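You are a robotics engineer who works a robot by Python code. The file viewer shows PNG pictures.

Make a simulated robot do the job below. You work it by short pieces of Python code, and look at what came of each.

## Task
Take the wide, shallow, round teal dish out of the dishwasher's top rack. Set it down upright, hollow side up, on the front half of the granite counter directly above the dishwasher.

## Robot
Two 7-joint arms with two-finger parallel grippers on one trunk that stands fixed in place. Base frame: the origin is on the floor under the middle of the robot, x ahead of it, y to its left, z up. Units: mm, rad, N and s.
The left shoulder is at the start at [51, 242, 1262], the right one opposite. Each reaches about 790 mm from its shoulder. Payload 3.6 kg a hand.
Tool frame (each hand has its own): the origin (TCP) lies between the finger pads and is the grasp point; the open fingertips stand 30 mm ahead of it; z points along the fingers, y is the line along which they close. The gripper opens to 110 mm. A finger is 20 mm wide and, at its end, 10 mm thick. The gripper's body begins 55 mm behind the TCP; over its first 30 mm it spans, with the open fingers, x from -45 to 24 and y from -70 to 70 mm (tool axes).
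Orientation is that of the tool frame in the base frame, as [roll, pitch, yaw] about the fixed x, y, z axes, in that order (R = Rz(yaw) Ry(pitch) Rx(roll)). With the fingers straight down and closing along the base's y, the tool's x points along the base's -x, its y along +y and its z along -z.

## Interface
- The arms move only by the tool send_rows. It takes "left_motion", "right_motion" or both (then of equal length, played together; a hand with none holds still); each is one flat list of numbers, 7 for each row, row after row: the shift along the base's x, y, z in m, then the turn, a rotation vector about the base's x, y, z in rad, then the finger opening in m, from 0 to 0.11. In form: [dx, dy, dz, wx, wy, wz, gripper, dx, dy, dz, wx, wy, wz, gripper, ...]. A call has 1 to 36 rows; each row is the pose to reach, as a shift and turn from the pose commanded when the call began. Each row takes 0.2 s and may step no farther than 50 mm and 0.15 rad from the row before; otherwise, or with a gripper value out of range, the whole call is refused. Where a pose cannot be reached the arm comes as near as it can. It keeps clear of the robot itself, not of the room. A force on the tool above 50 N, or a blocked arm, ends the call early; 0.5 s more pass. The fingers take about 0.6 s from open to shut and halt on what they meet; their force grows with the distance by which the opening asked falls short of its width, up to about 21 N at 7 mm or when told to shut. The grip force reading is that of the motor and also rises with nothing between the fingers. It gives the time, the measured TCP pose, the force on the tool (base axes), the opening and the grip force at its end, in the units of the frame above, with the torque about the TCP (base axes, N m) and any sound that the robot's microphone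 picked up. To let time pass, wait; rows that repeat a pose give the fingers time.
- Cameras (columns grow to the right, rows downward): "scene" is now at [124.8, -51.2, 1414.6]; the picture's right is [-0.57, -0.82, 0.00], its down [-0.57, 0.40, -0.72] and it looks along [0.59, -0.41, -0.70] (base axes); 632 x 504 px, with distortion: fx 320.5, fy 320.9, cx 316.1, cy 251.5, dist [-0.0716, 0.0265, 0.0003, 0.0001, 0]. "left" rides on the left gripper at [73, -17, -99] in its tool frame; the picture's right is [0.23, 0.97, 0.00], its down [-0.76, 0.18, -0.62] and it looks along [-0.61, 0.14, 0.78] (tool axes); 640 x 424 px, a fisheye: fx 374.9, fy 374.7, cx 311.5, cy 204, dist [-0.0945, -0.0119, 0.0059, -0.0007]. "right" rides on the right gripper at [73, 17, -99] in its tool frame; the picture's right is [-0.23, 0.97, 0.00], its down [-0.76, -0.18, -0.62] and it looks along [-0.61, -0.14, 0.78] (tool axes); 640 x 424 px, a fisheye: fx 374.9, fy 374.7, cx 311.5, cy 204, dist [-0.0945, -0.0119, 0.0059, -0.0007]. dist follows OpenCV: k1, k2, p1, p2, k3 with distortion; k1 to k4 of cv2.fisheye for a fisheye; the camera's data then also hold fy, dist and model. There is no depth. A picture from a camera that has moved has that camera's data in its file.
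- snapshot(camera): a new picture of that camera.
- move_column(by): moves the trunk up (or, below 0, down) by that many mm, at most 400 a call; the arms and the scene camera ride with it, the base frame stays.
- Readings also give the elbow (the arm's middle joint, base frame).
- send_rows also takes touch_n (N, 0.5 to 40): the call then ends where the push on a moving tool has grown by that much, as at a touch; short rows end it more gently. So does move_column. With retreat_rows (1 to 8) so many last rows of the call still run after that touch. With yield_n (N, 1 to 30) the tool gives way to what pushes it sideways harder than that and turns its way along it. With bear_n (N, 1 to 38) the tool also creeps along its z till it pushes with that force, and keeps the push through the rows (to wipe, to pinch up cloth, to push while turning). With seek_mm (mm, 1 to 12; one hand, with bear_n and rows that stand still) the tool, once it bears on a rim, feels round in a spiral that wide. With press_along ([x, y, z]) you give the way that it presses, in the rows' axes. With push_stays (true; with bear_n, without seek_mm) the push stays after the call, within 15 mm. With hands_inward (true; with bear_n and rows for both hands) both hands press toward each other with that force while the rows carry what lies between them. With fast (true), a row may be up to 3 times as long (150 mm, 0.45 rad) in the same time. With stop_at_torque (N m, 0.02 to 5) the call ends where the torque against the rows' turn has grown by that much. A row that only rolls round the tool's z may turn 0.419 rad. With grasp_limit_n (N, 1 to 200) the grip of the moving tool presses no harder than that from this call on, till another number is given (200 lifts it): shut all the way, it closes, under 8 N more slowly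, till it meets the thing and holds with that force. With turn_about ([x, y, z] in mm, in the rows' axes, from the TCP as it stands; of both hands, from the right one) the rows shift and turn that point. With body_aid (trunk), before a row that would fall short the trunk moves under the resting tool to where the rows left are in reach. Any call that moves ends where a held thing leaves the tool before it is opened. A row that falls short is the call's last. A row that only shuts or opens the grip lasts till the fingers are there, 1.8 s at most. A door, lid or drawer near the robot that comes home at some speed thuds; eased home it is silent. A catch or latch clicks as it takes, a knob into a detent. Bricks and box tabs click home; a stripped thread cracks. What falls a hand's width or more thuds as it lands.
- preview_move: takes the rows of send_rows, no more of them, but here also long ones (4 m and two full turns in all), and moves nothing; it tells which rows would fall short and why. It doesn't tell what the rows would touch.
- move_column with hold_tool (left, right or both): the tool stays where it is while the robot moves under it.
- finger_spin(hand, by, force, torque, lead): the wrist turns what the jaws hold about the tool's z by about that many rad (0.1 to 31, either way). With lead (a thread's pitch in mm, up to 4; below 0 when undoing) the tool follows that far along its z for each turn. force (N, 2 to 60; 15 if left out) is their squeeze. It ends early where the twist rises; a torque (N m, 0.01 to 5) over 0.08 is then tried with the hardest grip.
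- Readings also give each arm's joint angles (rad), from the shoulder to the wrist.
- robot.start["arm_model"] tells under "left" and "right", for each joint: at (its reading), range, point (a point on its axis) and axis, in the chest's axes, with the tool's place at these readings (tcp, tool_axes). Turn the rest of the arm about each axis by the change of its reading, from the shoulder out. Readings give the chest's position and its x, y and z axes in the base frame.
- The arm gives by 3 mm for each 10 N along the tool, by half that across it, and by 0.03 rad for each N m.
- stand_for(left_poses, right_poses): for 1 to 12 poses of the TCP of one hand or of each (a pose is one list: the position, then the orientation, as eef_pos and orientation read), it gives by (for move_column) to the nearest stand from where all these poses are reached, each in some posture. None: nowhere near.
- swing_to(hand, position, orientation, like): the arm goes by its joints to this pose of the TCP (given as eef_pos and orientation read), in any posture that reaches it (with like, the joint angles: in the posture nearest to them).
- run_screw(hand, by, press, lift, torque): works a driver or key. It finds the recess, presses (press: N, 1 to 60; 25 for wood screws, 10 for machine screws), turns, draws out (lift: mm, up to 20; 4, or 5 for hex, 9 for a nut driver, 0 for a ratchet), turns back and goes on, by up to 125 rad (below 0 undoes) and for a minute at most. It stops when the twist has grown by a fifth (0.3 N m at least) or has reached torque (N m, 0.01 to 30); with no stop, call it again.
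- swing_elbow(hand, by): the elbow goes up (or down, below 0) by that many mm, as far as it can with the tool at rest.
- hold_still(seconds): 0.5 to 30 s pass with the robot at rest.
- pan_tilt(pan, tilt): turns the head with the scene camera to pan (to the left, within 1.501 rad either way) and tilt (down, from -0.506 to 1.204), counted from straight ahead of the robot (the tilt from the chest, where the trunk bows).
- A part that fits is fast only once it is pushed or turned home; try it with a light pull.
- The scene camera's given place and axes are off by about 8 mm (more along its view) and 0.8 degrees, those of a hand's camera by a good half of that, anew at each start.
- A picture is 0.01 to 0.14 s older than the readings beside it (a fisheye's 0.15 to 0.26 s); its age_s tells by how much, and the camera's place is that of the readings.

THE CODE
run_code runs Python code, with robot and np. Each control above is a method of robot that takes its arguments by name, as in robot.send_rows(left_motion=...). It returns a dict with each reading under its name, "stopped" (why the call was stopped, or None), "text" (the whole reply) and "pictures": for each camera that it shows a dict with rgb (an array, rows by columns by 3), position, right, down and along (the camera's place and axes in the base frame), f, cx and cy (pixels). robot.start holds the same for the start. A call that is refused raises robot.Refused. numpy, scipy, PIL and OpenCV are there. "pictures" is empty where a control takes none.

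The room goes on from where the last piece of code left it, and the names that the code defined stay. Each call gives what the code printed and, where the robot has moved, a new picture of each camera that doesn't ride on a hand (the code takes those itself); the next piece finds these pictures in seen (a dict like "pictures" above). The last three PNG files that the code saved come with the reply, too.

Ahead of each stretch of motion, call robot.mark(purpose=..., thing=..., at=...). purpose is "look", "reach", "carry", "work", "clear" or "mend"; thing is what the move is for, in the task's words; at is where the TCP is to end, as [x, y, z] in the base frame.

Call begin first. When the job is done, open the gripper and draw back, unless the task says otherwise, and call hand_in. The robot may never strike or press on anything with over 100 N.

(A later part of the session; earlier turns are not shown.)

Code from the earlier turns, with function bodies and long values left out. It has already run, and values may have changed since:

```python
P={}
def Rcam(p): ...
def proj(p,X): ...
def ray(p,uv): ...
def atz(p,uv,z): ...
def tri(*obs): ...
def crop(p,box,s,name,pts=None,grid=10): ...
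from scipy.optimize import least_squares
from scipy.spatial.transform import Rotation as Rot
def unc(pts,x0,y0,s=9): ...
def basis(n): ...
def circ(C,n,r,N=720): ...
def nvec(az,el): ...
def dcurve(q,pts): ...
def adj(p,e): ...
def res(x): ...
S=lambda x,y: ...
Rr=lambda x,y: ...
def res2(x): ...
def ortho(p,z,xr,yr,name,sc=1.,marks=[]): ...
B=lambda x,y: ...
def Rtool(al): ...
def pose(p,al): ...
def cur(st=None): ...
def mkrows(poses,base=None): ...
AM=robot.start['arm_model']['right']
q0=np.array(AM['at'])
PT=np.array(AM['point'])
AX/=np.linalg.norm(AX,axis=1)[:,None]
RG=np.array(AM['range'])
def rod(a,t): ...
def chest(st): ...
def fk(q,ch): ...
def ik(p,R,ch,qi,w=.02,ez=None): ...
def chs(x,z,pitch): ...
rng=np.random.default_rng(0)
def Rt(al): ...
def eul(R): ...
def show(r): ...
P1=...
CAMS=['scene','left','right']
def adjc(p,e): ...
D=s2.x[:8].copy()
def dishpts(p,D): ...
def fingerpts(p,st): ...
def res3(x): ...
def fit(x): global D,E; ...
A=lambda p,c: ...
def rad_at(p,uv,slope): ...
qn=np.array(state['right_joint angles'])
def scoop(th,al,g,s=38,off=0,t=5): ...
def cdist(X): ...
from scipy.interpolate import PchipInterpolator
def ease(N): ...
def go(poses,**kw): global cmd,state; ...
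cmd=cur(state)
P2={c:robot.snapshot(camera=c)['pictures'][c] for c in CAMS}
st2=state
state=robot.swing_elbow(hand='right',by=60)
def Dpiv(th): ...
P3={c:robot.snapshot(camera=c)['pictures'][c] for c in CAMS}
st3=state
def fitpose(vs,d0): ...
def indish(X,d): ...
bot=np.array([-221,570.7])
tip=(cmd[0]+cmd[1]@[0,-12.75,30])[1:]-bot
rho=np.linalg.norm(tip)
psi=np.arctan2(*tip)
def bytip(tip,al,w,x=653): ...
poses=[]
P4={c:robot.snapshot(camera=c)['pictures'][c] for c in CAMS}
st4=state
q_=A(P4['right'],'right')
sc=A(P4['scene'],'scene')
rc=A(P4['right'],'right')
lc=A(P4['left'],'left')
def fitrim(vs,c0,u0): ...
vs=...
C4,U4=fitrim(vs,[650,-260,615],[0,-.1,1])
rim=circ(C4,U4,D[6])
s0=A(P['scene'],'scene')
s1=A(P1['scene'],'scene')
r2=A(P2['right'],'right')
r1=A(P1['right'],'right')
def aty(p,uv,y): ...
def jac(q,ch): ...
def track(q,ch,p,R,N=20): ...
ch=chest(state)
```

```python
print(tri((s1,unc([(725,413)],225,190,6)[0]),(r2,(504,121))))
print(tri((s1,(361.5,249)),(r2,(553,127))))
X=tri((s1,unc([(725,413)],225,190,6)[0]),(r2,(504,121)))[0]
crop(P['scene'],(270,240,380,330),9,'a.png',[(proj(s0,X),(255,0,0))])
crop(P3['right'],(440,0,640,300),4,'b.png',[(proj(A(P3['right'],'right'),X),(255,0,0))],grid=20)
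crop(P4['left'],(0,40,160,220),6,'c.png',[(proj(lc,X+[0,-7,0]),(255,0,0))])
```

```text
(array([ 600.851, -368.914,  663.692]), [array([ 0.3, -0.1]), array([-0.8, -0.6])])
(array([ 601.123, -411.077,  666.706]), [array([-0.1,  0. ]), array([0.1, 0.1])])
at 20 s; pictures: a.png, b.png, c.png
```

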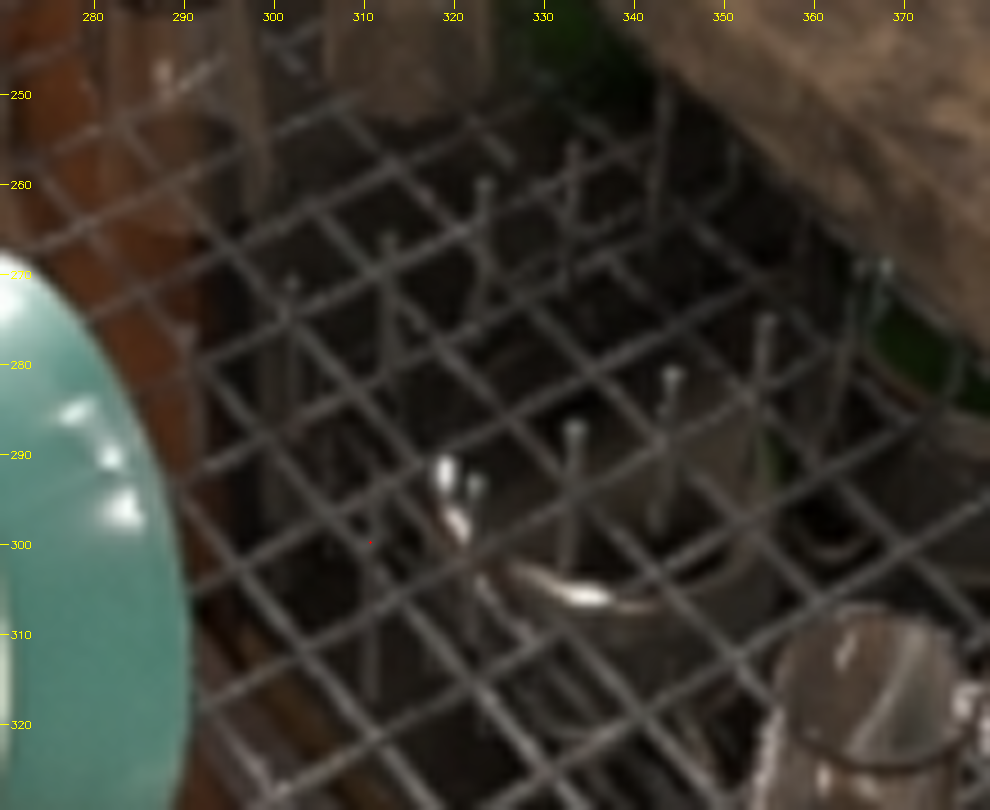

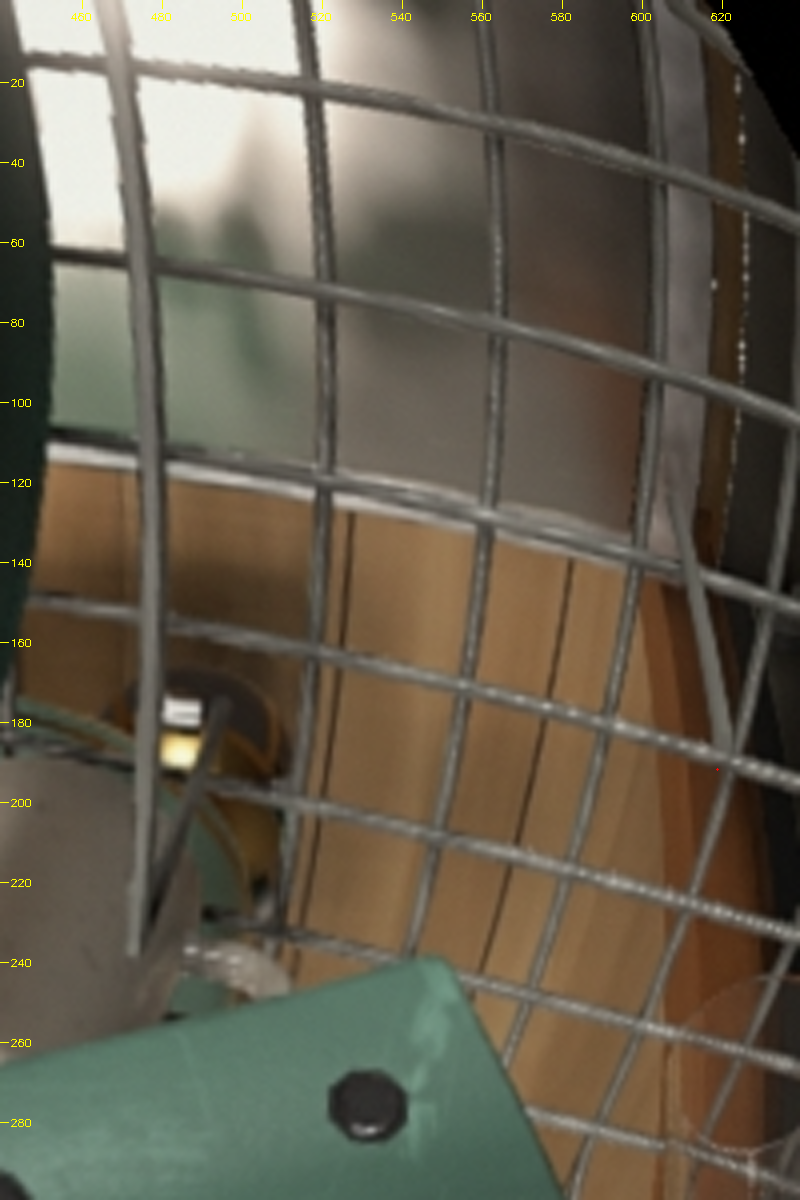

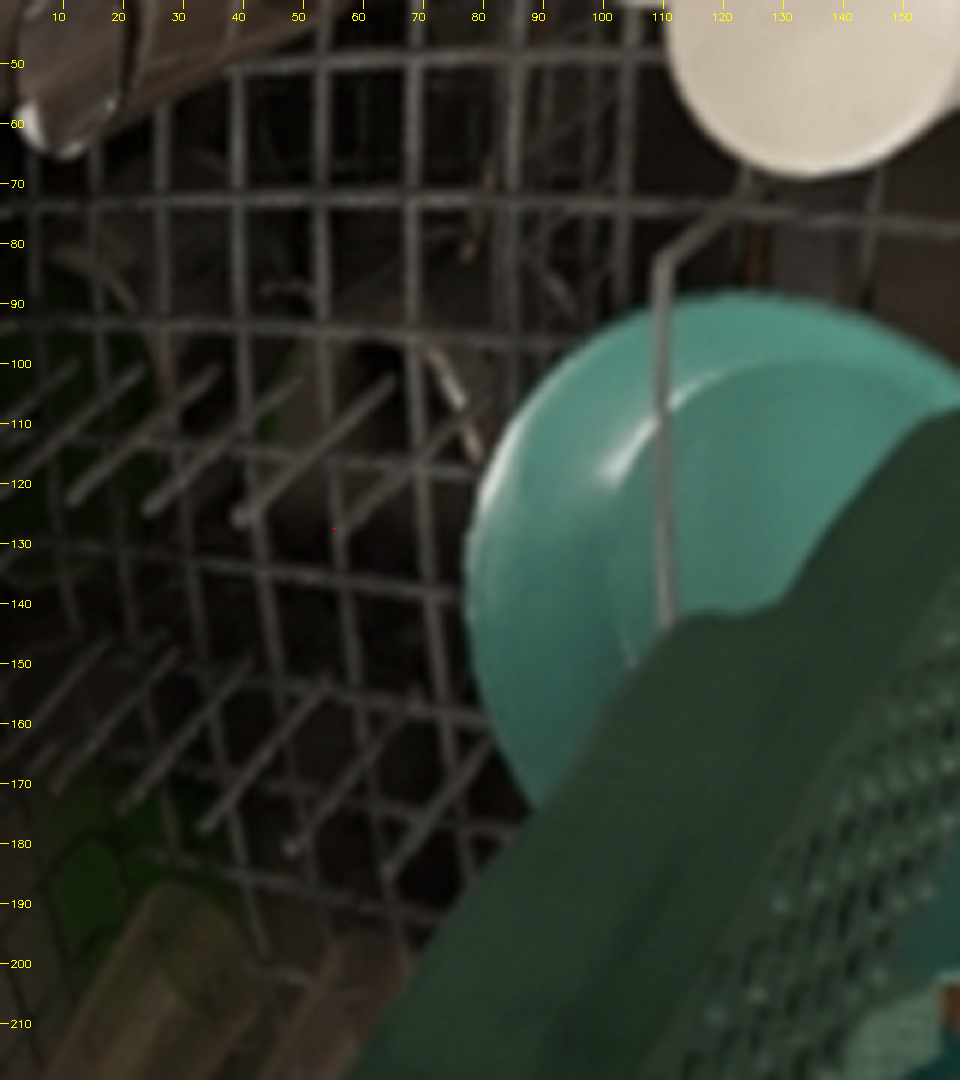

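```python
print('tines now',tri((sc,unc([(770,405)],220,190,6)[0]),(lc,(56.5,128.5))),tri((sc,unc([(585,235)],220,190,6)[0]),(lc,(64.5,185))))
print('tine foot',atz(lc,(65,102.5),573),atz(lc,(39.5,125.5),665))
def armclear(q,ch):
    a,b,J=fk(q,ch)
    up=np.linspace(J[1],J[3],12);fo=np.linspace(J[3],J[5],20)
    rf=np.interp(np.linspace(0,1,20),[0,.15,.2,.35,.55,.9,1],[55,50,42,40,30,30,45])
    c=min(min(cdist(x)-50 for x in up),min(cdist(x)-r for x,r in zip(fo,rf)))
    low=min(x[2]-r for x,r in zip(fo,rf))-705
    return round(c),round(low)
def swivel_sols(p,R,ch,ang,n=10):
    sh=fk(q0,ch)[2][1];w=p-190*R[:,2];ax=(w-sh)/np.linalg.norm(w-sh);upv=np.array([0,0,1.])-ax*ax[2];upv/=np.linalg.norm(upv);out=np.cross(ax,upv)
    d=np.cos(np.radians(ang))*upv+np.sin(np.radians(ang))*out;e=sh+.52*(w-sh)+300*d
    sols=[]
    for k in range(n):
        def f(q):
            a,b,J=fk(q,ch);return np.r_[a-p,300*Rot.from_matrix(b@R.T).as_rotvec(),.01*(J[3]-e)]
        s=least_squares(f,rng.uniform(RG[:,0],RG[:,1]),bounds=(RG[:,0],RG[:,1]),max_nfev=50)
        v=fk(s.x,ch)[2][3]-sh;v-=ax*(v@ax)
        if np.linalg.norm(s.fun[:6])<1 and v@d/np.linalg.norm(v)>.97 and not any(np.abs(s.x-t).max()<.4 for t in sols): sols.append(s.x)
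    return sols
for al in (76,):
  for ang in (30,-35,-90,-135,180):
    for q in swivel_sols(np.array([652,-360,616.]),Rt(al),ch,ang):
        print(al,ang,q.round(2),fk(q,ch)[2][3].round(),armclear(q,ch))
```

```text
tines now (array([ 609.688, -382.486,  652.079]), [array([-0., -0.]), array([-0.,  0.])]) (array([ 719.369, -379.699,  655.292]), [array([-0. , -0.2]), array([ 0.1, -0.2])])
tine foot [ 602.917 -418.113  573.   ] [ 599.93  -414.031  665.   ]
76 30 [-1.13  2.57  0.53  0.97 -0.74  0.99 -0.42] [ 423. -399.  978.] (-11, 50)
76 -35 [ 1.96  0.01  2.44  0.97 -1.62 -1.26  2.62] [ 465. -262.  968.] (34, 50)
76 -90 [ 1.64 -0.17  1.68  0.97 -0.7  -1.76  2.8 ] [ 450. -219.  889.] (34, 50)
76 -90 [ 1.64 -0.17  1.68  0.97  1.36  1.76 -1.43] [ 450. -219.  889.] (34, 50)
76 180 [ 1.11  0.28  0.11  0.97  1.18 -2.24 -2.54] [ 373. -331.  782.] (34, 22)
76 180 [ 1.12  0.2   0.26  0.97  2.52  2.28 -1.11] [ 379. -312.  781.] (34, 21)
at 20 s; pictures: none, as the robot has not moved
```

```python
def chby(d): return chs(134.4-.375*d,993+d,.379-.00108*d)
def ikq3(p,R,ch,qi,q3):
    def f(q):
        a,b,J=fk(q,ch);return np.r_[a-p,300*Rot.from_matrix(b@R.T).as_rotvec(),5*(q[2]-q3)]
    s=least_squares(f,qi,bounds=(RG[:,0],RG[:,1]),max_nfev=50);return s.x,np.linalg.norm(s.fun[:6])
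qc=np.array(state['right_joint angles'])
for d in (0,30,50,65):
  for al in (80,85,90):
    o=[]
    for q3 in (-2.5,-2.2,-1.9):
        q,e=ikq3(np.array([652,-358,616.]),Rt(al),chby(d),qc,q3);o.append((fk(q,chby(d))[2][3].round().tolist(),armclear(q,chby(d))[0]))
    print(d,al,round(e,1),q.round(2),o)
# measured radii of the arm from its outline
J=fk(qc,ch)[2];seg=np.r_[np.linspace(J[5],J[3],60),np.linspace(J[3],J[1],60)]
for uv in [(283,114),(305,165),(330,157),(370,150),(410,147),(430,146),(450,149),(475,149),(500,159),(520,185),(560,235),(600,290),(330,110),(370,101),(420,89),(450,79),(490,77),(525,64),(570,86),(620,125)]:
    v=ray(sc,uv);d=seg-sc['position'];dd=np.linalg.norm(d-(d@v)[:,None]*v,axis=1);print(uv,'radius',dd.min().round(),dd.argmin())
crop(P4['scene'],(200,40,632,330),3,'a.png',[(proj(sc,seg[:100]),(255,0,0))],grid=50)
```

```text
0 80 0.0 [ 1.76  0.74 -1.9   1.02 -1.6   1.25 -0.17] [([420.0, -404.0, 976.0], -10), ([407.0, -422.0, 953.0], -30), ([395.0, -432.0, 929.0], -49)]
0 85 0.0 [ 1.76  0.73 -1.9   1.06 -1.73  1.28 -0.07] [([423.0, -400.0, 980.0], -1), ([409.0, -419.0, 956.0], -24), ([397.0, -430.0, 931.0], -45)]
0 90 0.0 [ 1.77  0.72 -1.9   1.09 -1.85  1.31  0.01] [([426.0, -395.0, 983.0], 8), ([412.0, -415.0, 958.0], -18), ([400.0, -426.0, 931.0], -42)]
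30 80 0.0 [ 1.65  0.64 -1.9   0.83 -1.53  1.23 -0.27] [([418.0, -382.0, 974.0], 5), ([407.0, -397.0, 957.0], -11), ([396.0, -406.0, 937.0], -25)]
30 85 0.0 [ 1.66  0.64 -1.9   0.88 -1.66  1.24 -0.16] [([421.0, -379.0, 979.0], 13), ([409.0, -395.0, 961.0], -6), ([397.0, -405.0, 940.0], -22)]
30 90 0.0 [ 1.67  0.63 -1.9   0.91 -1.79  1.26 -0.06] [([423.0, -374.0, 983.0], 21), ([411.0, -392.0, 963.0], 0), ([400.0, -402.0, 941.0], -18)]
50 80 0.0 [ 1.57  0.55 -1.9   0.65 -1.47  1.23 -0.37] [([414.0, -363.0, 966.0], 18), ([405.0, -375.0, 954.0], 6), ([397.0, -382.0, 939.0], -3)]
50 85 0.0 [ 1.59  0.56 -1.9   0.71 -1.6   1.22 -0.24] [([417.0, -361.0, 973.0], 24), ([407.0, -375.0, 959.0], 10), ([398.0, -383.0, 943.0], -2)]
50 90 0.0 [ 1.59  0.55 -1.9   0.76 -1.73  1.23 -0.14] [([419.0, -358.0, 978.0], 32), ([409.0, -372.0, 963.0], 15), ([399.0, -381.0, 945.0], 1)]
65 80 0.0 [ 1.5   0.45 -1.9   0.43 -1.41  1.27 -0.49] [([407.0, -341.0, 950.0], 30), ([403.0, -348.0, 944.0], 27), ([398.0, -352.0, 936.0], 23)]
65 85 0.0 [ 1.52  0.47 -1.9   0.54 -1.54  1.23 -0.34] [([411.0, -344.0, 963.0], 36), ([404.0, -353.0, 954.0], 26), ([398.0, -359.0, 942.0], 19)]
65 90 0.0 [ 1.53  0.48 -1.9   0.61 -1.68  1.23 -0.22] [([414.0, -342.0, 970.0], 41), ([406.0, -353.0, 959.0], 29), ([398.0, -360.0, 945.0], 20)]
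(283, 114) radius 42.0 0
(305, 165) radius 36.0 3
(330, 157) radius 27.0 12
(370, 150) radius 23.0 24
(410, 147) radius 23.0 35
(430, 146) radius 24.0 40
(450, 149) radius 29.0 45
(475, 149) radius 31.0 50
(500, 159) radius 38.0 68
(520, 185) radius 37.0 76
(560, 235) radius 34.0 89
(600, 290) radius 33.0 98
(330, 110) radius 35.0 13
(370, 101) radius 37.0 25
(420, 89) radius 41.0 38
(450, 79) radius 46.0 45
(490, 77) radius 41.0 53
(525, 64) radius 48.0 59
(570, 86) radius 43.0 65
(620, 125) radius 42.0 78
at 20 s; pictures: a.png
```

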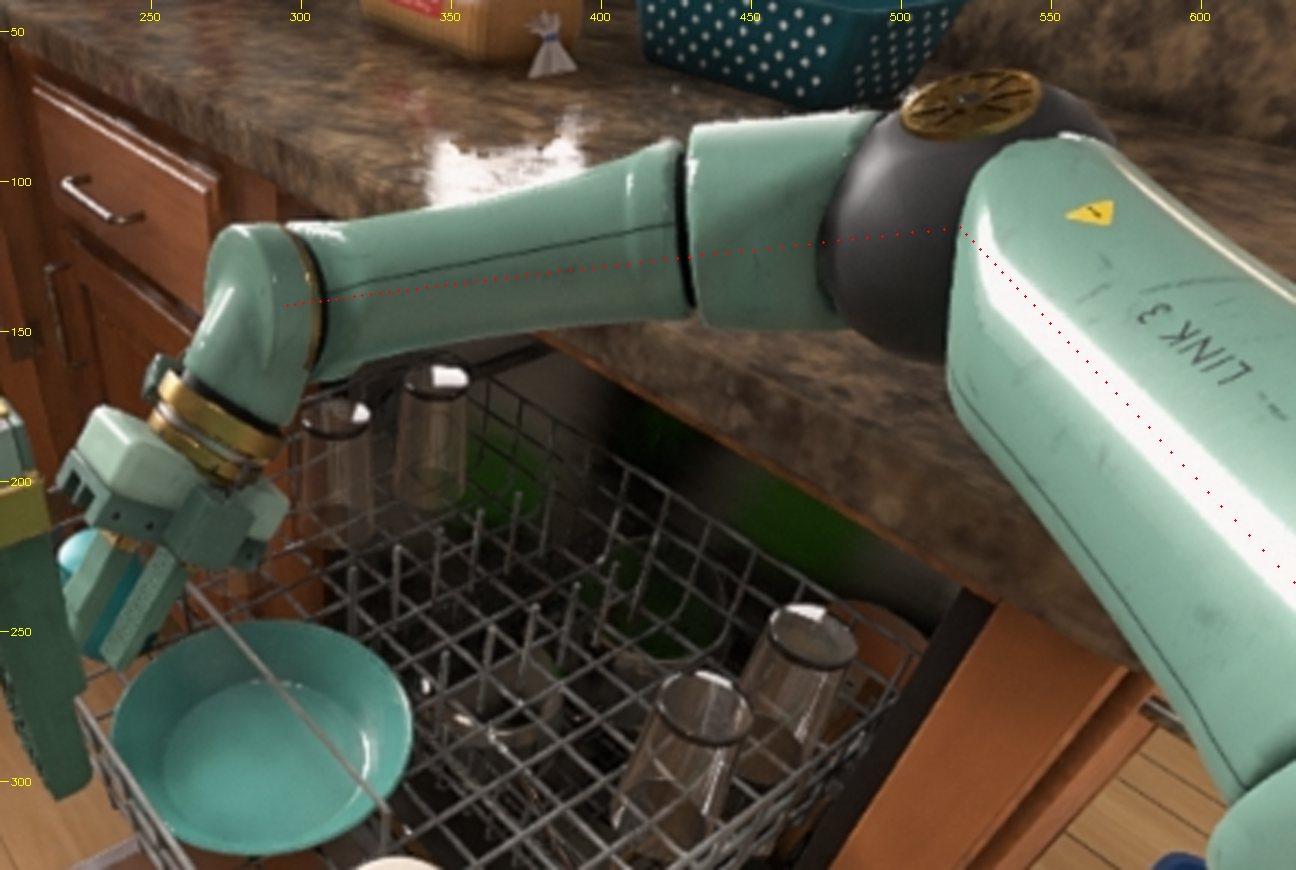

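```python
def Ry(al,yaw): return Rot.from_euler('z',np.radians(yaw)).as_matrix()@Rt(al)
path=[((653,-230,760),64,0),((652,-290,742),77,0),((652,-335,712),86,0),((652,-353,672),86,0),((652,-355,645),84,0),((652,-353,617),82,0),
((652,-354.5,646),85,0),((652,-357,672),88,0),((652,-360,697),92,0),((652,-364,718),97,0),((652,-365,741),106,0),((652,-362,768),114,0),((650,-340,830),118,0),((640,-315,900),110,-10),((605,-300,970),92,-45),((570,-330,1040),72,-75),((555,-450,1040),60,-90),((552,-575,1000),56,-90),((552,-575,953),56,-90)]
for d,q3,drift in [(62,-2.5,0),(62,-2.5,.03),(62,-2.1,.02)]:
    c_=chby(d);q,e=ikq3(*cur(state),c_,qc,q3);print('----',d,q3,drift,fk(q,c_)[2][3].round())
    for p,al,yw in path:
        p=np.array(p,float);q=track(q,c_,p,Ry(al,yw),8)
        q,e=ikq3(p,Ry(al,yw),c_,np.clip(q,RG[:,0]+.01,RG[:,1]-.01),max(q[2],-2.5)+drift)
        print(p,al,yw,q.round(2),fk(q,c_)[2][3].round(),armclear(q,c_)[0],round(e,1))
```

```text
---- 62 -2.5 0 [ 420. -357. 1072.]
[ 653. -230.  760.] 64 0 [ 2.08  0.48 -2.5   1.11 -0.65  1.03 -0.29] [ 413. -371. 1082.] 73 0.0
[ 652. -290.  742.] 77 0 [ 2.07  0.51 -2.5   1.09 -0.95  1.07 -0.17] [ 410. -380. 1078.] 53 0.0
[ 652. -335.  712.] 86 0 [ 2.    0.52 -2.5   1.01 -1.12  1.08 -0.12] [ 411. -380. 1058.] 37 0.0
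[ 652. -353.  672.] 86 0 [ 1.87  0.5  -2.47  0.87 -1.09  1.06 -0.2 ] [ 412. -376. 1022.] 20 0.0
[ 652. -355.  645.] 84 0 [ 1.76  0.48 -2.41  0.74 -1.05  1.07 -0.3 ] [ 410. -369.  993.] 23 0.0
[ 652. -353.  617.] 82 0 [ 1.64  0.43 -2.36  0.56 -0.99  1.12 -0.42] [ 408. -353.  959.] 26 0.0
[ 652.  -354.5  646. ] 85 0 [ 1.77  0.48 -2.43  0.76 -1.06  1.07 -0.27] [ 411. -368.  996.] 25 0.0
[ 652. -357.  672.] 88 0 [ 1.88  0.49 -2.49  0.88 -1.11  1.06 -0.18] [ 413. -374. 1025.] 23 0.0
[ 652. -360.  697.] 92 0 [ 1.96  0.51 -2.5   0.97 -1.24  1.09 -0.07] [ 412. -378. 1047.] 32 0.0
[ 652. -364.  718.] 97 0 [ 2.01  0.51 -2.5   1.04 -1.38  1.14  0.02] [ 411. -379. 1063.] 44 0.0
[ 652. -365.  741.] 106 0 [ 2.07  0.48 -2.5   1.1  -1.59  1.25  0.15] [ 414. -370. 1078.] 73 0.0
[ 652. -362.  768.] 114 0 [ 2.11  0.44 -2.5   1.15 -1.75  1.38  0.22] [ 417. -359. 1093.] 102 0.0
[ 650. -340.  830.] 118 0 [ 2.25  0.4  -2.5   1.24 -1.8   1.54  0.21] [ 413. -348. 1132.] 152 0.0
[ 640. -315.  900.] 110 -10 [ 2.38  0.43 -2.44  1.24 -1.68  1.69  0.21] [ 397. -355. 1169.] 183 0.0
[ 605. -300.  970.] 92 -45 [ 2.54  0.65 -2.31  1.41 -1.55  1.72  0.77] [ 348. -414. 1194.] 181 0.0
[ 570. -330. 1040.] 72 -75 [ 2.81  0.97 -2.26  1.74 -1.66  1.58  1.45] [ 262. -486. 1194.] 176 0.0
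[ 555. -450. 1040.] 60 -90 [ 2.97  1.31 -2.34  1.79 -1.95  1.58  1.52] [ 195. -538. 1129.] 155 0.0
[ 552. -575. 1000.] 56 -90 [ 2.97  1.5  -2.38  1.54 -1.96  1.49  1.16] [ 169. -551. 1077.] 131 0.0
[ 552. -575.  953.] 56 -90 [ 2.91  1.55 -2.42  1.58 -1.95  1.36  1.21] [ 162. -553. 1060.] 114 0.0
---- 62 -2.5 0.03 [ 420. -357. 1072.]
[ 653. -230.  760.] 64 0 [ 2.07  0.5  -2.47  1.11 -0.69  1.04 -0.28] [ 412. -374. 1080.] 73 0.0
[ 652. -290.  742.] 77 0 [ 2.06  0.53 -2.47  1.09 -0.99  1.08 -0.15] [ 409. -382. 1076.] 53 0.0
[ 652. -335.  712.] 86 0 [ 1.99  0.53 -2.47  1.01 -1.16  1.09 -0.11] [ 410. -382. 1056.] 37 0.0
[ 652. -353.  672.] 86 0 [ 1.85  0.52 -2.41  0.87 -1.16  1.09 -0.19] [ 409. -380. 1019.] 20 0.0
[ 652. -355.  645.] 84 0 [ 1.74  0.5  -2.33  0.74 -1.15  1.1  -0.28] [ 408. -373.  989.] 19 0.0
[ 652. -353.  617.] 82 0 [ 1.62  0.45 -2.24  0.56 -1.12  1.14 -0.4 ] [ 405. -357.  955.] 22 0.0
[ 652.  -354.5  646. ] 85 0 [ 1.73  0.51 -2.28  0.76 -1.23  1.11 -0.24] [ 406. -375.  989.] 19 0.0
[ 652. -357.  672.] 88 0 [ 1.82  0.55 -2.31  0.88 -1.32  1.13 -0.14] [ 406. -385. 1013.] 23 0.0
[ 652. -360.  697.] 92 0 [ 1.9   0.56 -2.34  0.97 -1.42  1.16 -0.05] [ 406. -389. 1035.] 32 0.0
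[ 652. -364.  718.] 97 0 [ 1.97  0.55 -2.37  1.04 -1.52  1.21  0.03] [ 407. -388. 1053.] 44 0.0
[ 652. -365.  741.] 106 0 [ 2.04  0.5  -2.44  1.1  -1.66  1.28  0.15] [ 412. -375. 1073.] 73 0.0
[ 652. -362.  768.] 114 0 [ 2.1   0.46 -2.47  1.15 -1.78  1.4   0.22] [ 416. -362. 1090.] 102 0.0
[ 650. -340.  830.] 118 0 [ 2.24  0.42 -2.47  1.24 -1.84  1.56  0.21] [ 412. -351. 1129.] 152 0.0
[ 640. -315.  900.] 110 -10 [ 2.36  0.46 -2.38  1.24 -1.75  1.74  0.2 ] [ 397. -361. 1162.] 179 0.0
[ 605. -300.  970.] 92 -45 [ 2.49  0.69 -2.2   1.41 -1.65  1.79  0.77] [ 350. -422. 1181.] 173 0.0
[ 570. -330. 1040.] 72 -75 [ 2.68  1.02 -2.08  1.74 -1.78  1.68  1.44] [ 269. -493. 1173.] 165 0.0
[ 555. -450. 1040.] 60 -90 [ 2.78  1.34 -2.11  1.79 -2.03  1.66  1.49] [ 200. -540. 1114.] 146 0.0
[ 552. -575. 1000.] 56 -90 [ 2.73  1.51 -2.12  1.54 -1.99  1.52  1.15] [ 170. -551. 1072.] 126 0.0
[ 552. -575.  953.] 56 -90 [ 2.63  1.56 -2.14  1.58 -1.96  1.37  1.21] [ 162. -553. 1058.] 112 0.0
---- 62 -2.1 0.02 [ 408. -385. 1035.]
[ 653. -230.  760.] 64 0 [ 1.98  0.57 -2.24  1.11 -0.97  1.11 -0.17] [ 405. -391. 1059.] 73 0.0
[ 652. -290.  742.] 77 0 [ 2.02  0.56 -2.36  1.09 -1.12  1.13 -0.12] [ 405. -391. 1066.] 53 0.0
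[ 652. -335.  712.] 86 0 [ 1.97  0.54 -2.43  1.01 -1.21  1.11 -0.1 ] [ 408. -386. 1053.] 37 0.0
[ 652. -353.  672.] 86 0 [ 1.84  0.53 -2.37  0.87 -1.2   1.1  -0.18] [ 408. -382. 1017.] 20 0.0
[ 652. -355.  645.] 84 0 [ 1.73  0.51 -2.3   0.74 -1.17  1.11 -0.28] [ 407. -374.  988.] 18 0.0
[ 652. -353.  617.] 82 0 [ 1.61  0.45 -2.23  0.56 -1.14  1.14 -0.4 ] [ 405. -357.  955.] 22 0.0
[ 652.  -354.5  646. ] 85 0 [ 1.73  0.51 -2.28  0.76 -1.23  1.11 -0.24] [ 406. -376.  988.] 19 0.0
[ 652. -357.  672.] 88 0 [ 1.83  0.54 -2.32  0.88 -1.31  1.13 -0.14] [ 406. -384. 1014.] 23 0.0
[ 652. -360.  697.] 92 0 [ 1.91  0.55 -2.36  0.97 -1.4   1.15 -0.05] [ 407. -388. 1036.] 32 0.0
[ 652. -364.  718.] 97 0 [ 1.98  0.54 -2.4   1.04 -1.49  1.19  0.03] [ 408. -386. 1055.] 44 0.0
[ 652. -365.  741.] 106 0 [ 2.06  0.49 -2.48  1.1  -1.62  1.26  0.15] [ 413. -372. 1076.] 73 0.0
[ 652. -362.  768.] 114 0 [ 2.11  0.45 -2.48  1.15 -1.77  1.39  0.22] [ 416. -361. 1091.] 102 0.0
[ 650. -340.  830.] 118 0 [ 2.24  0.41 -2.48  1.24 -1.83  1.55  0.21] [ 412. -350. 1130.] 152 0.0
[ 640. -315.  900.] 110 -10 [ 2.36  0.45 -2.4   1.24 -1.73  1.72  0.2 ] [ 397. -359. 1164.] 180 0.0
[ 605. -300.  970.] 92 -45 [ 2.51  0.68 -2.24  1.41 -1.62  1.77  0.77] [ 349. -419. 1185.] 176 0.0
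[ 570. -330. 1040.] 72 -75 [ 2.72  1.   -2.14  1.74 -1.74  1.65  1.45] [ 267. -491. 1179.] 169 0.0
[ 555. -450. 1040.] 60 -90 [ 2.85  1.33 -2.19  1.79 -2.    1.63  1.5 ] [ 198. -539. 1119.] 149 0.0
[ 552. -575. 1000.] 56 -90 [ 2.81  1.51 -2.21  1.54 -1.98  1.51  1.15] [ 170. -551. 1074.] 128 0.0
[ 552. -575.  953.] 56 -90 [ 2.73  1.55 -2.24  1.58 -1.96  1.37  1.21] [ 162. -553. 1058.] 113 0.0
at 20 s; pictures: none, as the robot has not moved
```

```python
robot.mark(purpose='mend',thing='teal dish',at=[652,-353,617])
state=robot.move_column(by=62,hold_tool='right');show(state);cmd=cur(state)
def alpha(R): return np.degrees(np.arctan2(-R[2,2],R[1,2]))
def spline(keys,N,ts=None,eased=True):
    K=np.array(keys,float)
    if ts is None:
        d=np.sqrt((np.diff(K[:,:3],axis=0)**2).sum(1)+(5*np.diff(K[:,3]))**2+(5*np.diff(K[:,4]))**2);ts=np.r_[0,np.cumsum(d)]/d.sum()
    t=np.arange(1,N+1)/N;u=.4*t+.6*ease(N) if eased else t
    return [(k[:3],Ry(k[3],k[4]),k[5]) for k in PchipInterpolator(ts,K)(u)]
if state['stopped'] is None:
    go(spline([[*cmd[0],alpha(cmd[1]),0,26],[653,-230,760,65,0,36],[652,-290,742,78,0,44],[652,-338,705,87,0,44]],9))
    print(armclear(np.array(state['right_joint angles']),chest(state)))
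P5={c:robot.snapshot(camera=c)['pictures'][c] for c in CAMS};st5=state
q_=A(P5['right'],'right')
crop(P5['right'],(0,0,640,424),2,'b.png',[(proj(q_,circ(C4,U4,D[6],200)),(255,0,255)),(proj(q_,[[600,-375,665],[704,-375,665]]),(255,0,0))]+fingerpts(q_,state),grid=50)
```

```text
t 22.2 stopped None pos [ 650.4 -170.1  767.9] alpha 49.9 z [-0.004  0.644 -0.765]
  F [-0.5, 0.2, -0.4] T [-0.01, -0.02, -0.01] w 25.8 gf 0.1
  q [1.822, 0.557, -2.012, 1.052, -0.89, 1.133, -0.25] elbow [402.4, -384.4, 1026.4] chest [105.5, -0.0, 1054.2]
t 24.4 stopped None pos [ 655.7 -336.9  705.5] alpha 86.8 z [-0.001  0.057 -0.998]
  F [-0.7, 0.4, -0.4] T [-0.01, 0.0, -0.01] w 44.7 gf 0.0
  q [1.85, 0.56, -2.213, 0.932, -1.431, 1.223, -0.105] elbow [400.1, -388.4, 1027.8] chest [105.7, -0.1, 1053.9]
  > right joints allow a turn about the tool's z of: [3.142, -2.793]
(39, 145)
at 24 s; pictures: scene, b.png
```

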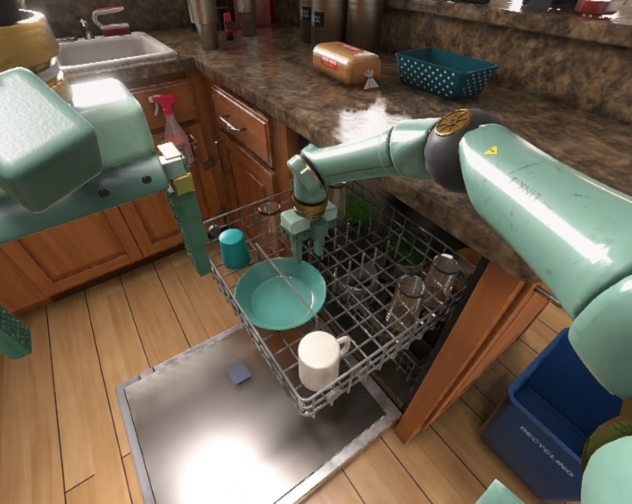

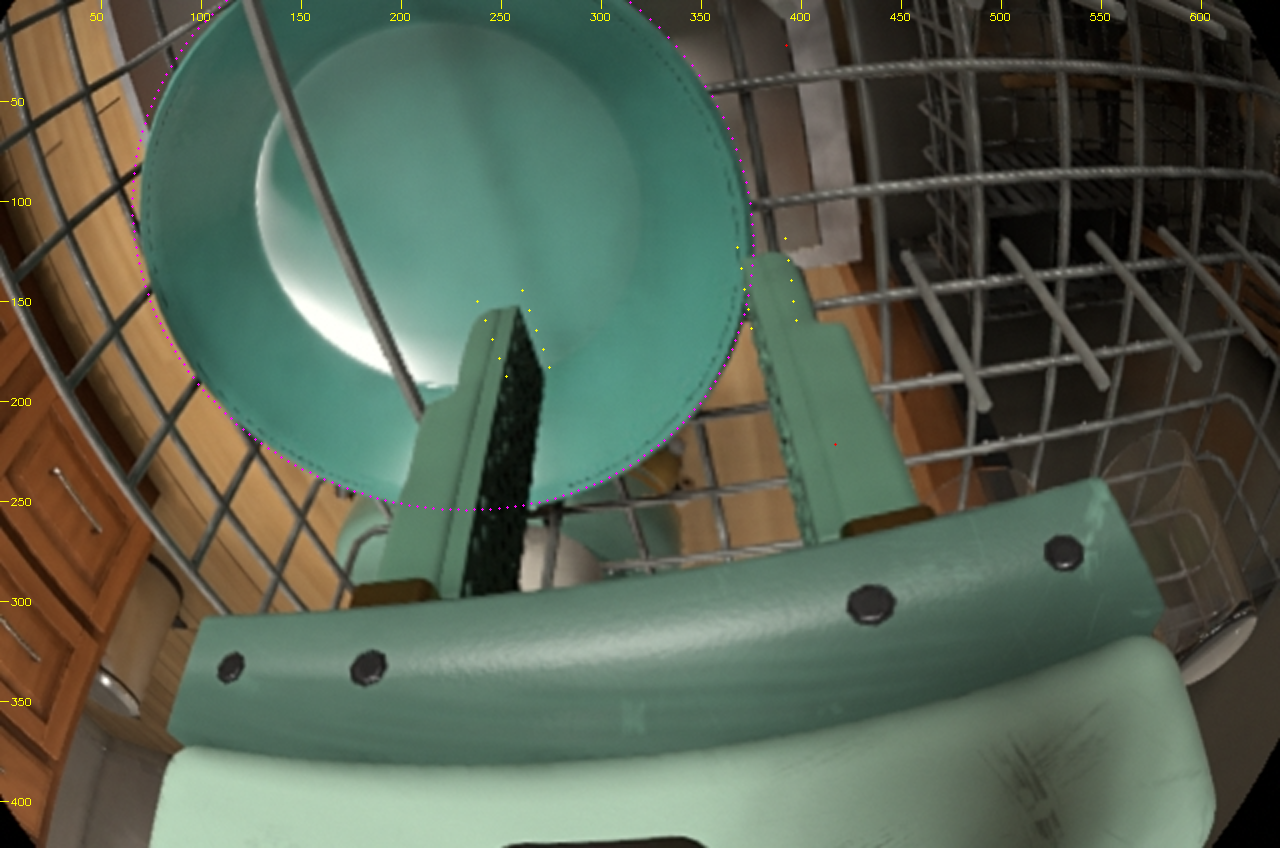

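```python
r5=A(P5['right'],'right')
print(tri((sc,unc([(865,355)],220,190,6)[0]),(r5,(491.5,203)),(lc,(39.5,125.5))))
print(tri((sc,unc([(677,197)],220,190,6)[0]),(r5,(486,2)),(lc,(48,181))))
vs5=vs+[(r5,unc([(632,3),(700,80),(738,160),(750,235),(735,340),(690,415),(620,468),(540,498),(380,497),(290,465),(200,380),(152,290),(141,200),(165,100),(235,5)],0,0,2),1.2)]
C5,U5=fitrim(vs5,C4,U4)
C5b,U5b=fitrim(vs5[-1:],C4,U4)
c_=chest(state)
for dq,drift in [(0,0),(0,.04),(-.3,.04)]:
    q,e=ikq3(*cur(state),c_,np.array(state['right_joint angles']),state['right_joint angles'][2]+dq);print('--',fk(q,c_)[2][3].round())
    for p,al,yw in path[3:11]:
        p=np.array(p,float);q=track(q,c_,p,Ry(al,yw),8)
        q,e=ikq3(p,Ry(al,yw),c_,np.clip(q,RG[:,0]+.01,RG[:,1]-.01),max(q[2],-2.5)+drift)
        print(p,al,yw,q.round(2),fk(q,c_)[2][3].round(),armclear(q,c_)[0],round(e,1))
```

```text
(array([ 602.373, -418.349,  661.897]), [array([-0.1,  0.3]), array([-0.7, -0.4]), array([-0.6,  0.2])])
(array([ 711.053, -416.541,  663.213]), [array([-0.2, -0.4]), array([-1.9, -1. ]), array([-0.3, -0.7])])
rim centre [ 651.778 -256.206  616.909] up [-0.006 -0.     1.   ] cost 36.98246043037503
rim centre [ 649.418 -256.389  613.057] up [ 0.    -0.034  0.999] cost 3.525477195496947
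-- [ 401. -387. 1026.]
[ 652. -353.  672.] 86 0 [ 1.75  0.55 -2.18  0.82 -1.39  1.19 -0.19] [ 399. -385. 1001.] 20 0.0
[ 652. -355.  645.] 84 0 [ 1.66  0.51 -2.14  0.68 -1.34  1.19 -0.29] [ 399. -373.  975.] 17 0.0
[ 652. -353.  617.] 82 0 [ 1.55  0.43 -2.08  0.47 -1.27  1.22 -0.44] [ 399. -349.  943.] 27 0.0
[ 652.  -354.5  646. ] 85 0 [ 1.67  0.51 -2.15  0.7  -1.35  1.18 -0.26] [ 400. -373.  977.] 19 0.0
[ 652. -357.  672.] 88 0 [ 1.76  0.55 -2.21  0.83 -1.41  1.19 -0.16] [ 400. -384. 1003.] 23 0.0
[ 652. -360.  697.] 92 0 [ 1.85  0.56 -2.27  0.93 -1.48  1.21 -0.07] [ 401. -388. 1026.] 32 0.0
[ 652. -364.  718.] 97 0 [ 1.93  0.55 -2.33  0.99 -1.55  1.24  0.01] [ 402. -386. 1046.] 44 0.0
[ 652. -365.  741.] 106 0 [ 2.01  0.49 -2.43  1.06 -1.66  1.3   0.12] [ 409. -372. 1069.] 73 0.0
-- [ 401. -387. 1026.]
[ 652. -353.  672.] 86 0 [ 1.74  0.56 -2.14  0.82 -1.43  1.21 -0.19] [ 398. -387.  998.] 20 0.0
[ 652. -355.  645.] 84 0 [ 1.64  0.53 -2.06  0.68 -1.42  1.21 -0.29] [ 397. -376.  971.] 15 0.0
[ 652. -353.  617.] 82 0 [ 1.52  0.44 -1.97  0.47 -1.4   1.24 -0.43] [ 397. -351.  939.] 25 0.0
[ 652.  -354.5  646. ] 85 0 [ 1.62  0.54 -1.99  0.7  -1.52  1.24 -0.26] [ 395. -378.  968.] 13 0.0
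[ 652. -357.  672.] 88 0 [ 1.69  0.58 -2.    0.83 -1.62  1.27 -0.16] [ 393. -391.  989.] 17 0.0
[ 652. -360.  697.] 92 0 [ 1.76  0.61 -2.02  0.93 -1.73  1.33 -0.08] [ 393. -398. 1007.] 28 0.0
[ 652. -364.  718.] 97 0 [ 1.81  0.62 -2.04  0.99 -1.84  1.39 -0.01] [ 393. -401. 1021.] 42 0.0
[ 652. -365.  741.] 106 0 [ 1.88  0.59 -2.09  1.06 -2.    1.5   0.08] [ 399. -393. 1038.] 65 0.0
-- [ 411. -369. 1048.]
[ 652. -353.  672.] 86 0 [ 1.83  0.49 -2.44  0.82 -1.11  1.1  -0.23] [ 407. -372. 1016.] 20 0.0
[ 652. -355.  645.] 84 0 [ 1.71  0.47 -2.35  0.68 -1.11  1.12 -0.32] [ 405. -366.  985.] 23 0.0
[ 652. -353.  617.] 82 0 [ 1.58  0.41 -2.25  0.47 -1.09  1.18 -0.45] [ 402. -346.  947.] 31 0.0
[ 652.  -354.5  646. ] 85 0 [ 1.7   0.49 -2.28  0.7  -1.21  1.14 -0.28] [ 404. -369.  984.] 23 0.0
[ 652. -357.  672.] 88 0 [ 1.79  0.53 -2.3   0.83 -1.31  1.15 -0.17] [ 403. -379. 1009.] 23 0.0
[ 652. -360.  697.] 92 0 [ 1.87  0.54 -2.32  0.93 -1.42  1.18 -0.08] [ 403. -385. 1030.] 32 0.0
[ 652. -364.  718.] 97 0 [ 1.94  0.54 -2.35  0.99 -1.53  1.23  0.01] [ 403. -385. 1047.] 44 0.0
[ 652. -365.  741.] 106 0 [ 2.01  0.5  -2.4   1.06 -1.68  1.31  0.12] [ 408. -374. 1067.] 73 0.0
at 24 s; pictures: none, as the robot has not moved
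```

```python
cmd=(np.array([655.2,-337.7,705.4]),Rt(87))
robot.mark(purpose='mend',thing='teal dish',at=[653,-352,616])
go([(np.array(p,float),Rt(a),44) for p,a in [((654,-348,685),87),((653,-353,662),86),((653,-354,639),84.5),((653,-352,616),84)]],touch_n=8)
print(armclear(np.array(state['right_joint angles']),chest(state)))
if state['stopped'] is None and np.linalg.norm(cur(state)[0]-cmd[0])<5:
    go([(cmd[0],cmd[1],0)])
def looks():
    global PP
    PP={c:robot.snapshot(camera=c)['pictures'][c] for c in CAMS};return PP
P6=looks();st6=state
q_=A(P6['right'],'right')
crop(P6['right'],(0,0,640,424),2,'b.png',[(proj(q_,circ(C5,U5,D[6],200)),(255,0,255))],grid=50)
q_=A(P6['scene'],'scene')
crop(P6['scene'],(215,190,385,340),6,'a.png',[(proj(q_,circ(C5,U5,D[6],200)),(255,0,255))]+fingerpts(q_,state))
```

```text
t 28.7 stopped None pos [ 652.1 -352.4  616.9] alpha 84.0 z [ 0.005  0.105 -0.994]
  F [-0.5, -0.2, -0.2] T [0.02, 0.0, 0.01] w 44.7 gf 0.1
  q [1.555, 0.431, -2.094, 0.503, -1.311, 1.192, -0.377] elbow [397.5, -350.1, 946.8] chest [105.6, -0.0, 1053.9]
  > right joints allow a turn about the tool's z of: [3.491, -2.618]
(29, 55)
t 29.2 stopped None pos [ 652.2 -351.6  617.5] alpha 82.9 z [ 0.003  0.124 -0.992]
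  F [2.4, 0.2, 2.1] T [0.66, 0.04, -0.11] w 21.1 gf 21.0
  q [1.553, 0.436, -2.084, 0.501, -1.3, 1.199, -0.391] elbow [399.3, -349.6, 944.9] chest [105.6, -0.1, 1053.9]
  > right joints allow a turn about the tool's z of: [3.491, -2.618]
at 29 s; pictures: scene, b.png, a.png
```

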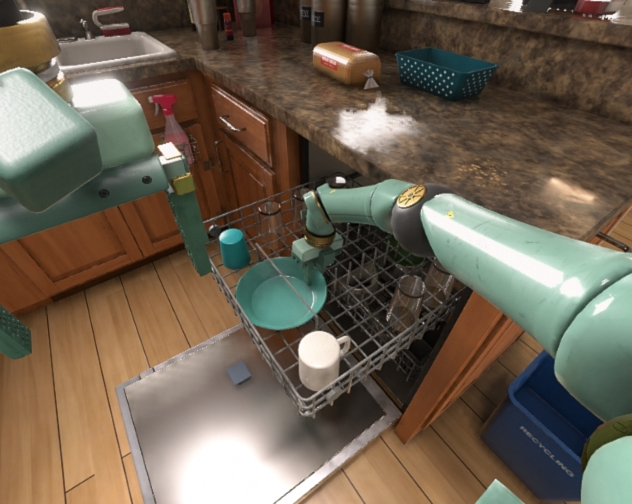

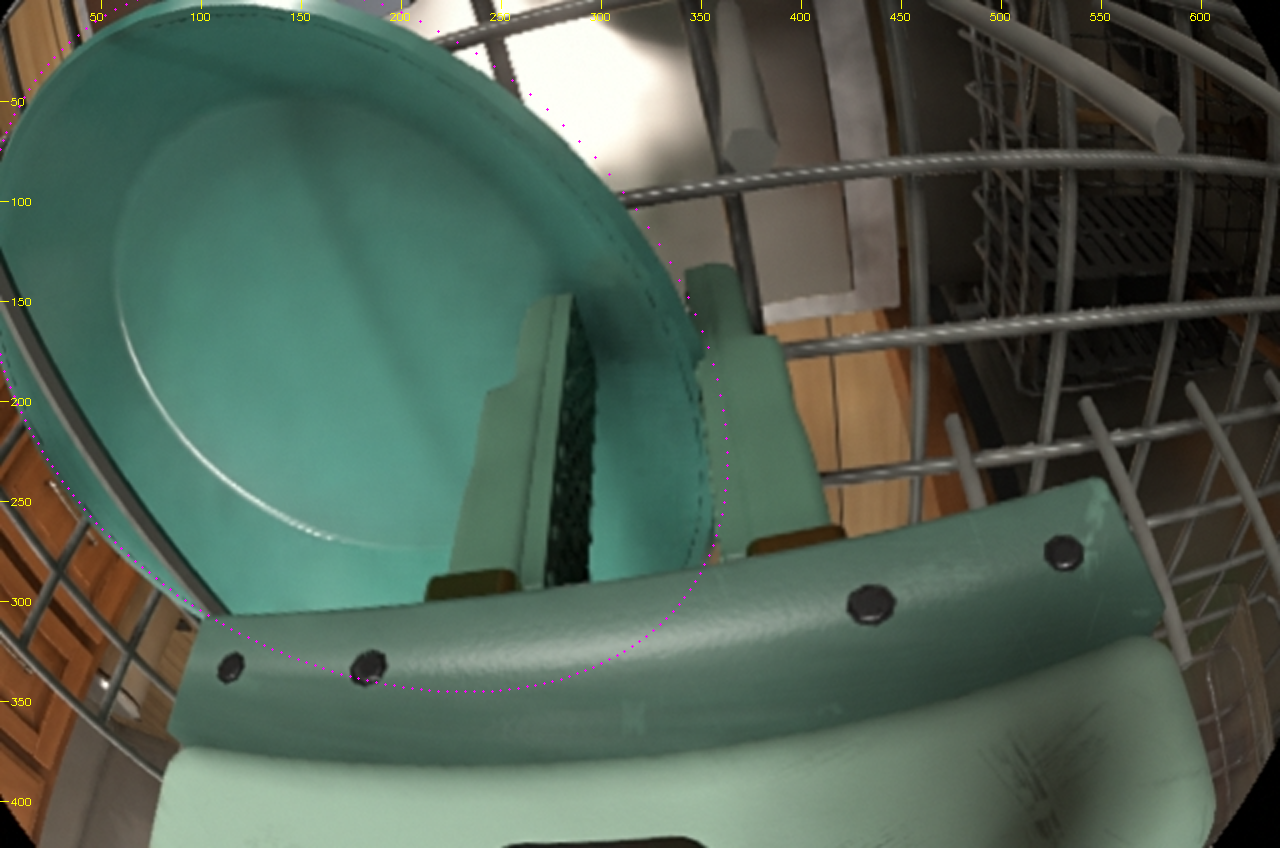

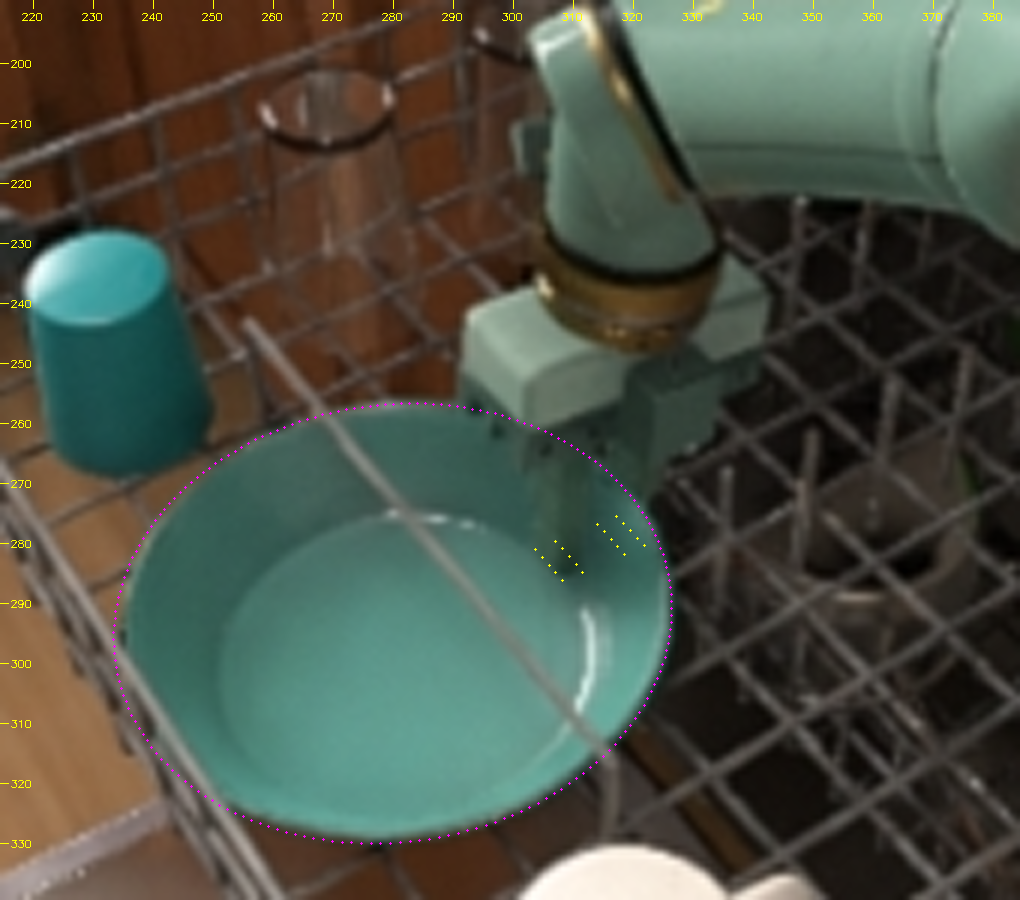

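```python
robot.mark(purpose='carry',thing='teal dish',at=[653,-361,697])
go([(np.array(p,float),Rt(a),0) for p,a in [((653,-353.5,631),84.5),((653,-355,646),85.5),((653,-356.5,659),86.5),((653,-358,672),88),((653,-359.5,685),90),((653,-361,697),92)]],touch_n=8)
print(armclear(np.array(state['right_joint angles']),chest(state)))
def held(st,back=6,wall=56):
    t,R=cur(st);a=np.radians(wall)
    inw=R@np.array([0,-np.sin(a),np.cos(a)]);up=R@np.array([0,-np.cos(a),-np.sin(a)])
    return t+R@[0,2.5,-back]+D[6]*inw,up
P7=looks();st7=state
q_=A(P7['right'],'right')
crop(P7['right'],(0,0,640,424),2,'b.png',[(proj(q_,circ(*held(state),D[6],200)),(255,0,255))],grid=50)
q_=A(P7['scene'],'scene')
crop(P7['scene'],(215,190,385,360),6,'a.png',[(proj(q_,circ(*held(state),D[6],200)),(255,0,255))]+fingerpts(q_,state))
```

```text
t 32.8 stopped stopped in row 6 (right hand): the force on the tool changed by as much as was asked; the commanded pose now lies on the row's line, as far along as the tool got pos [ 649.5 -360.5  682.1] alpha 88.3 z [ 0.001  0.03  -1.   ]
  F [0.0, -1.6, -1.2] T [0.61, 0.09, 0.04] w 9.3 gf 21.6
  q [1.772, 0.583, -2.152, 0.878, -1.499, 1.218, -0.134] elbow [392.1, -393.4, 1007.4] chest [105.6, -0.2, 1054.3]
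  > right joints allow a turn about the tool's z of: [3.142, -2.793]
  > stopped in row 6 (right hand): the force on the tool changed by as much as was asked; the commanded pose now lies on the row's line, as far along as the tool got
(20, 122)
at 33 s; pictures: scene, b.png, a.png
```

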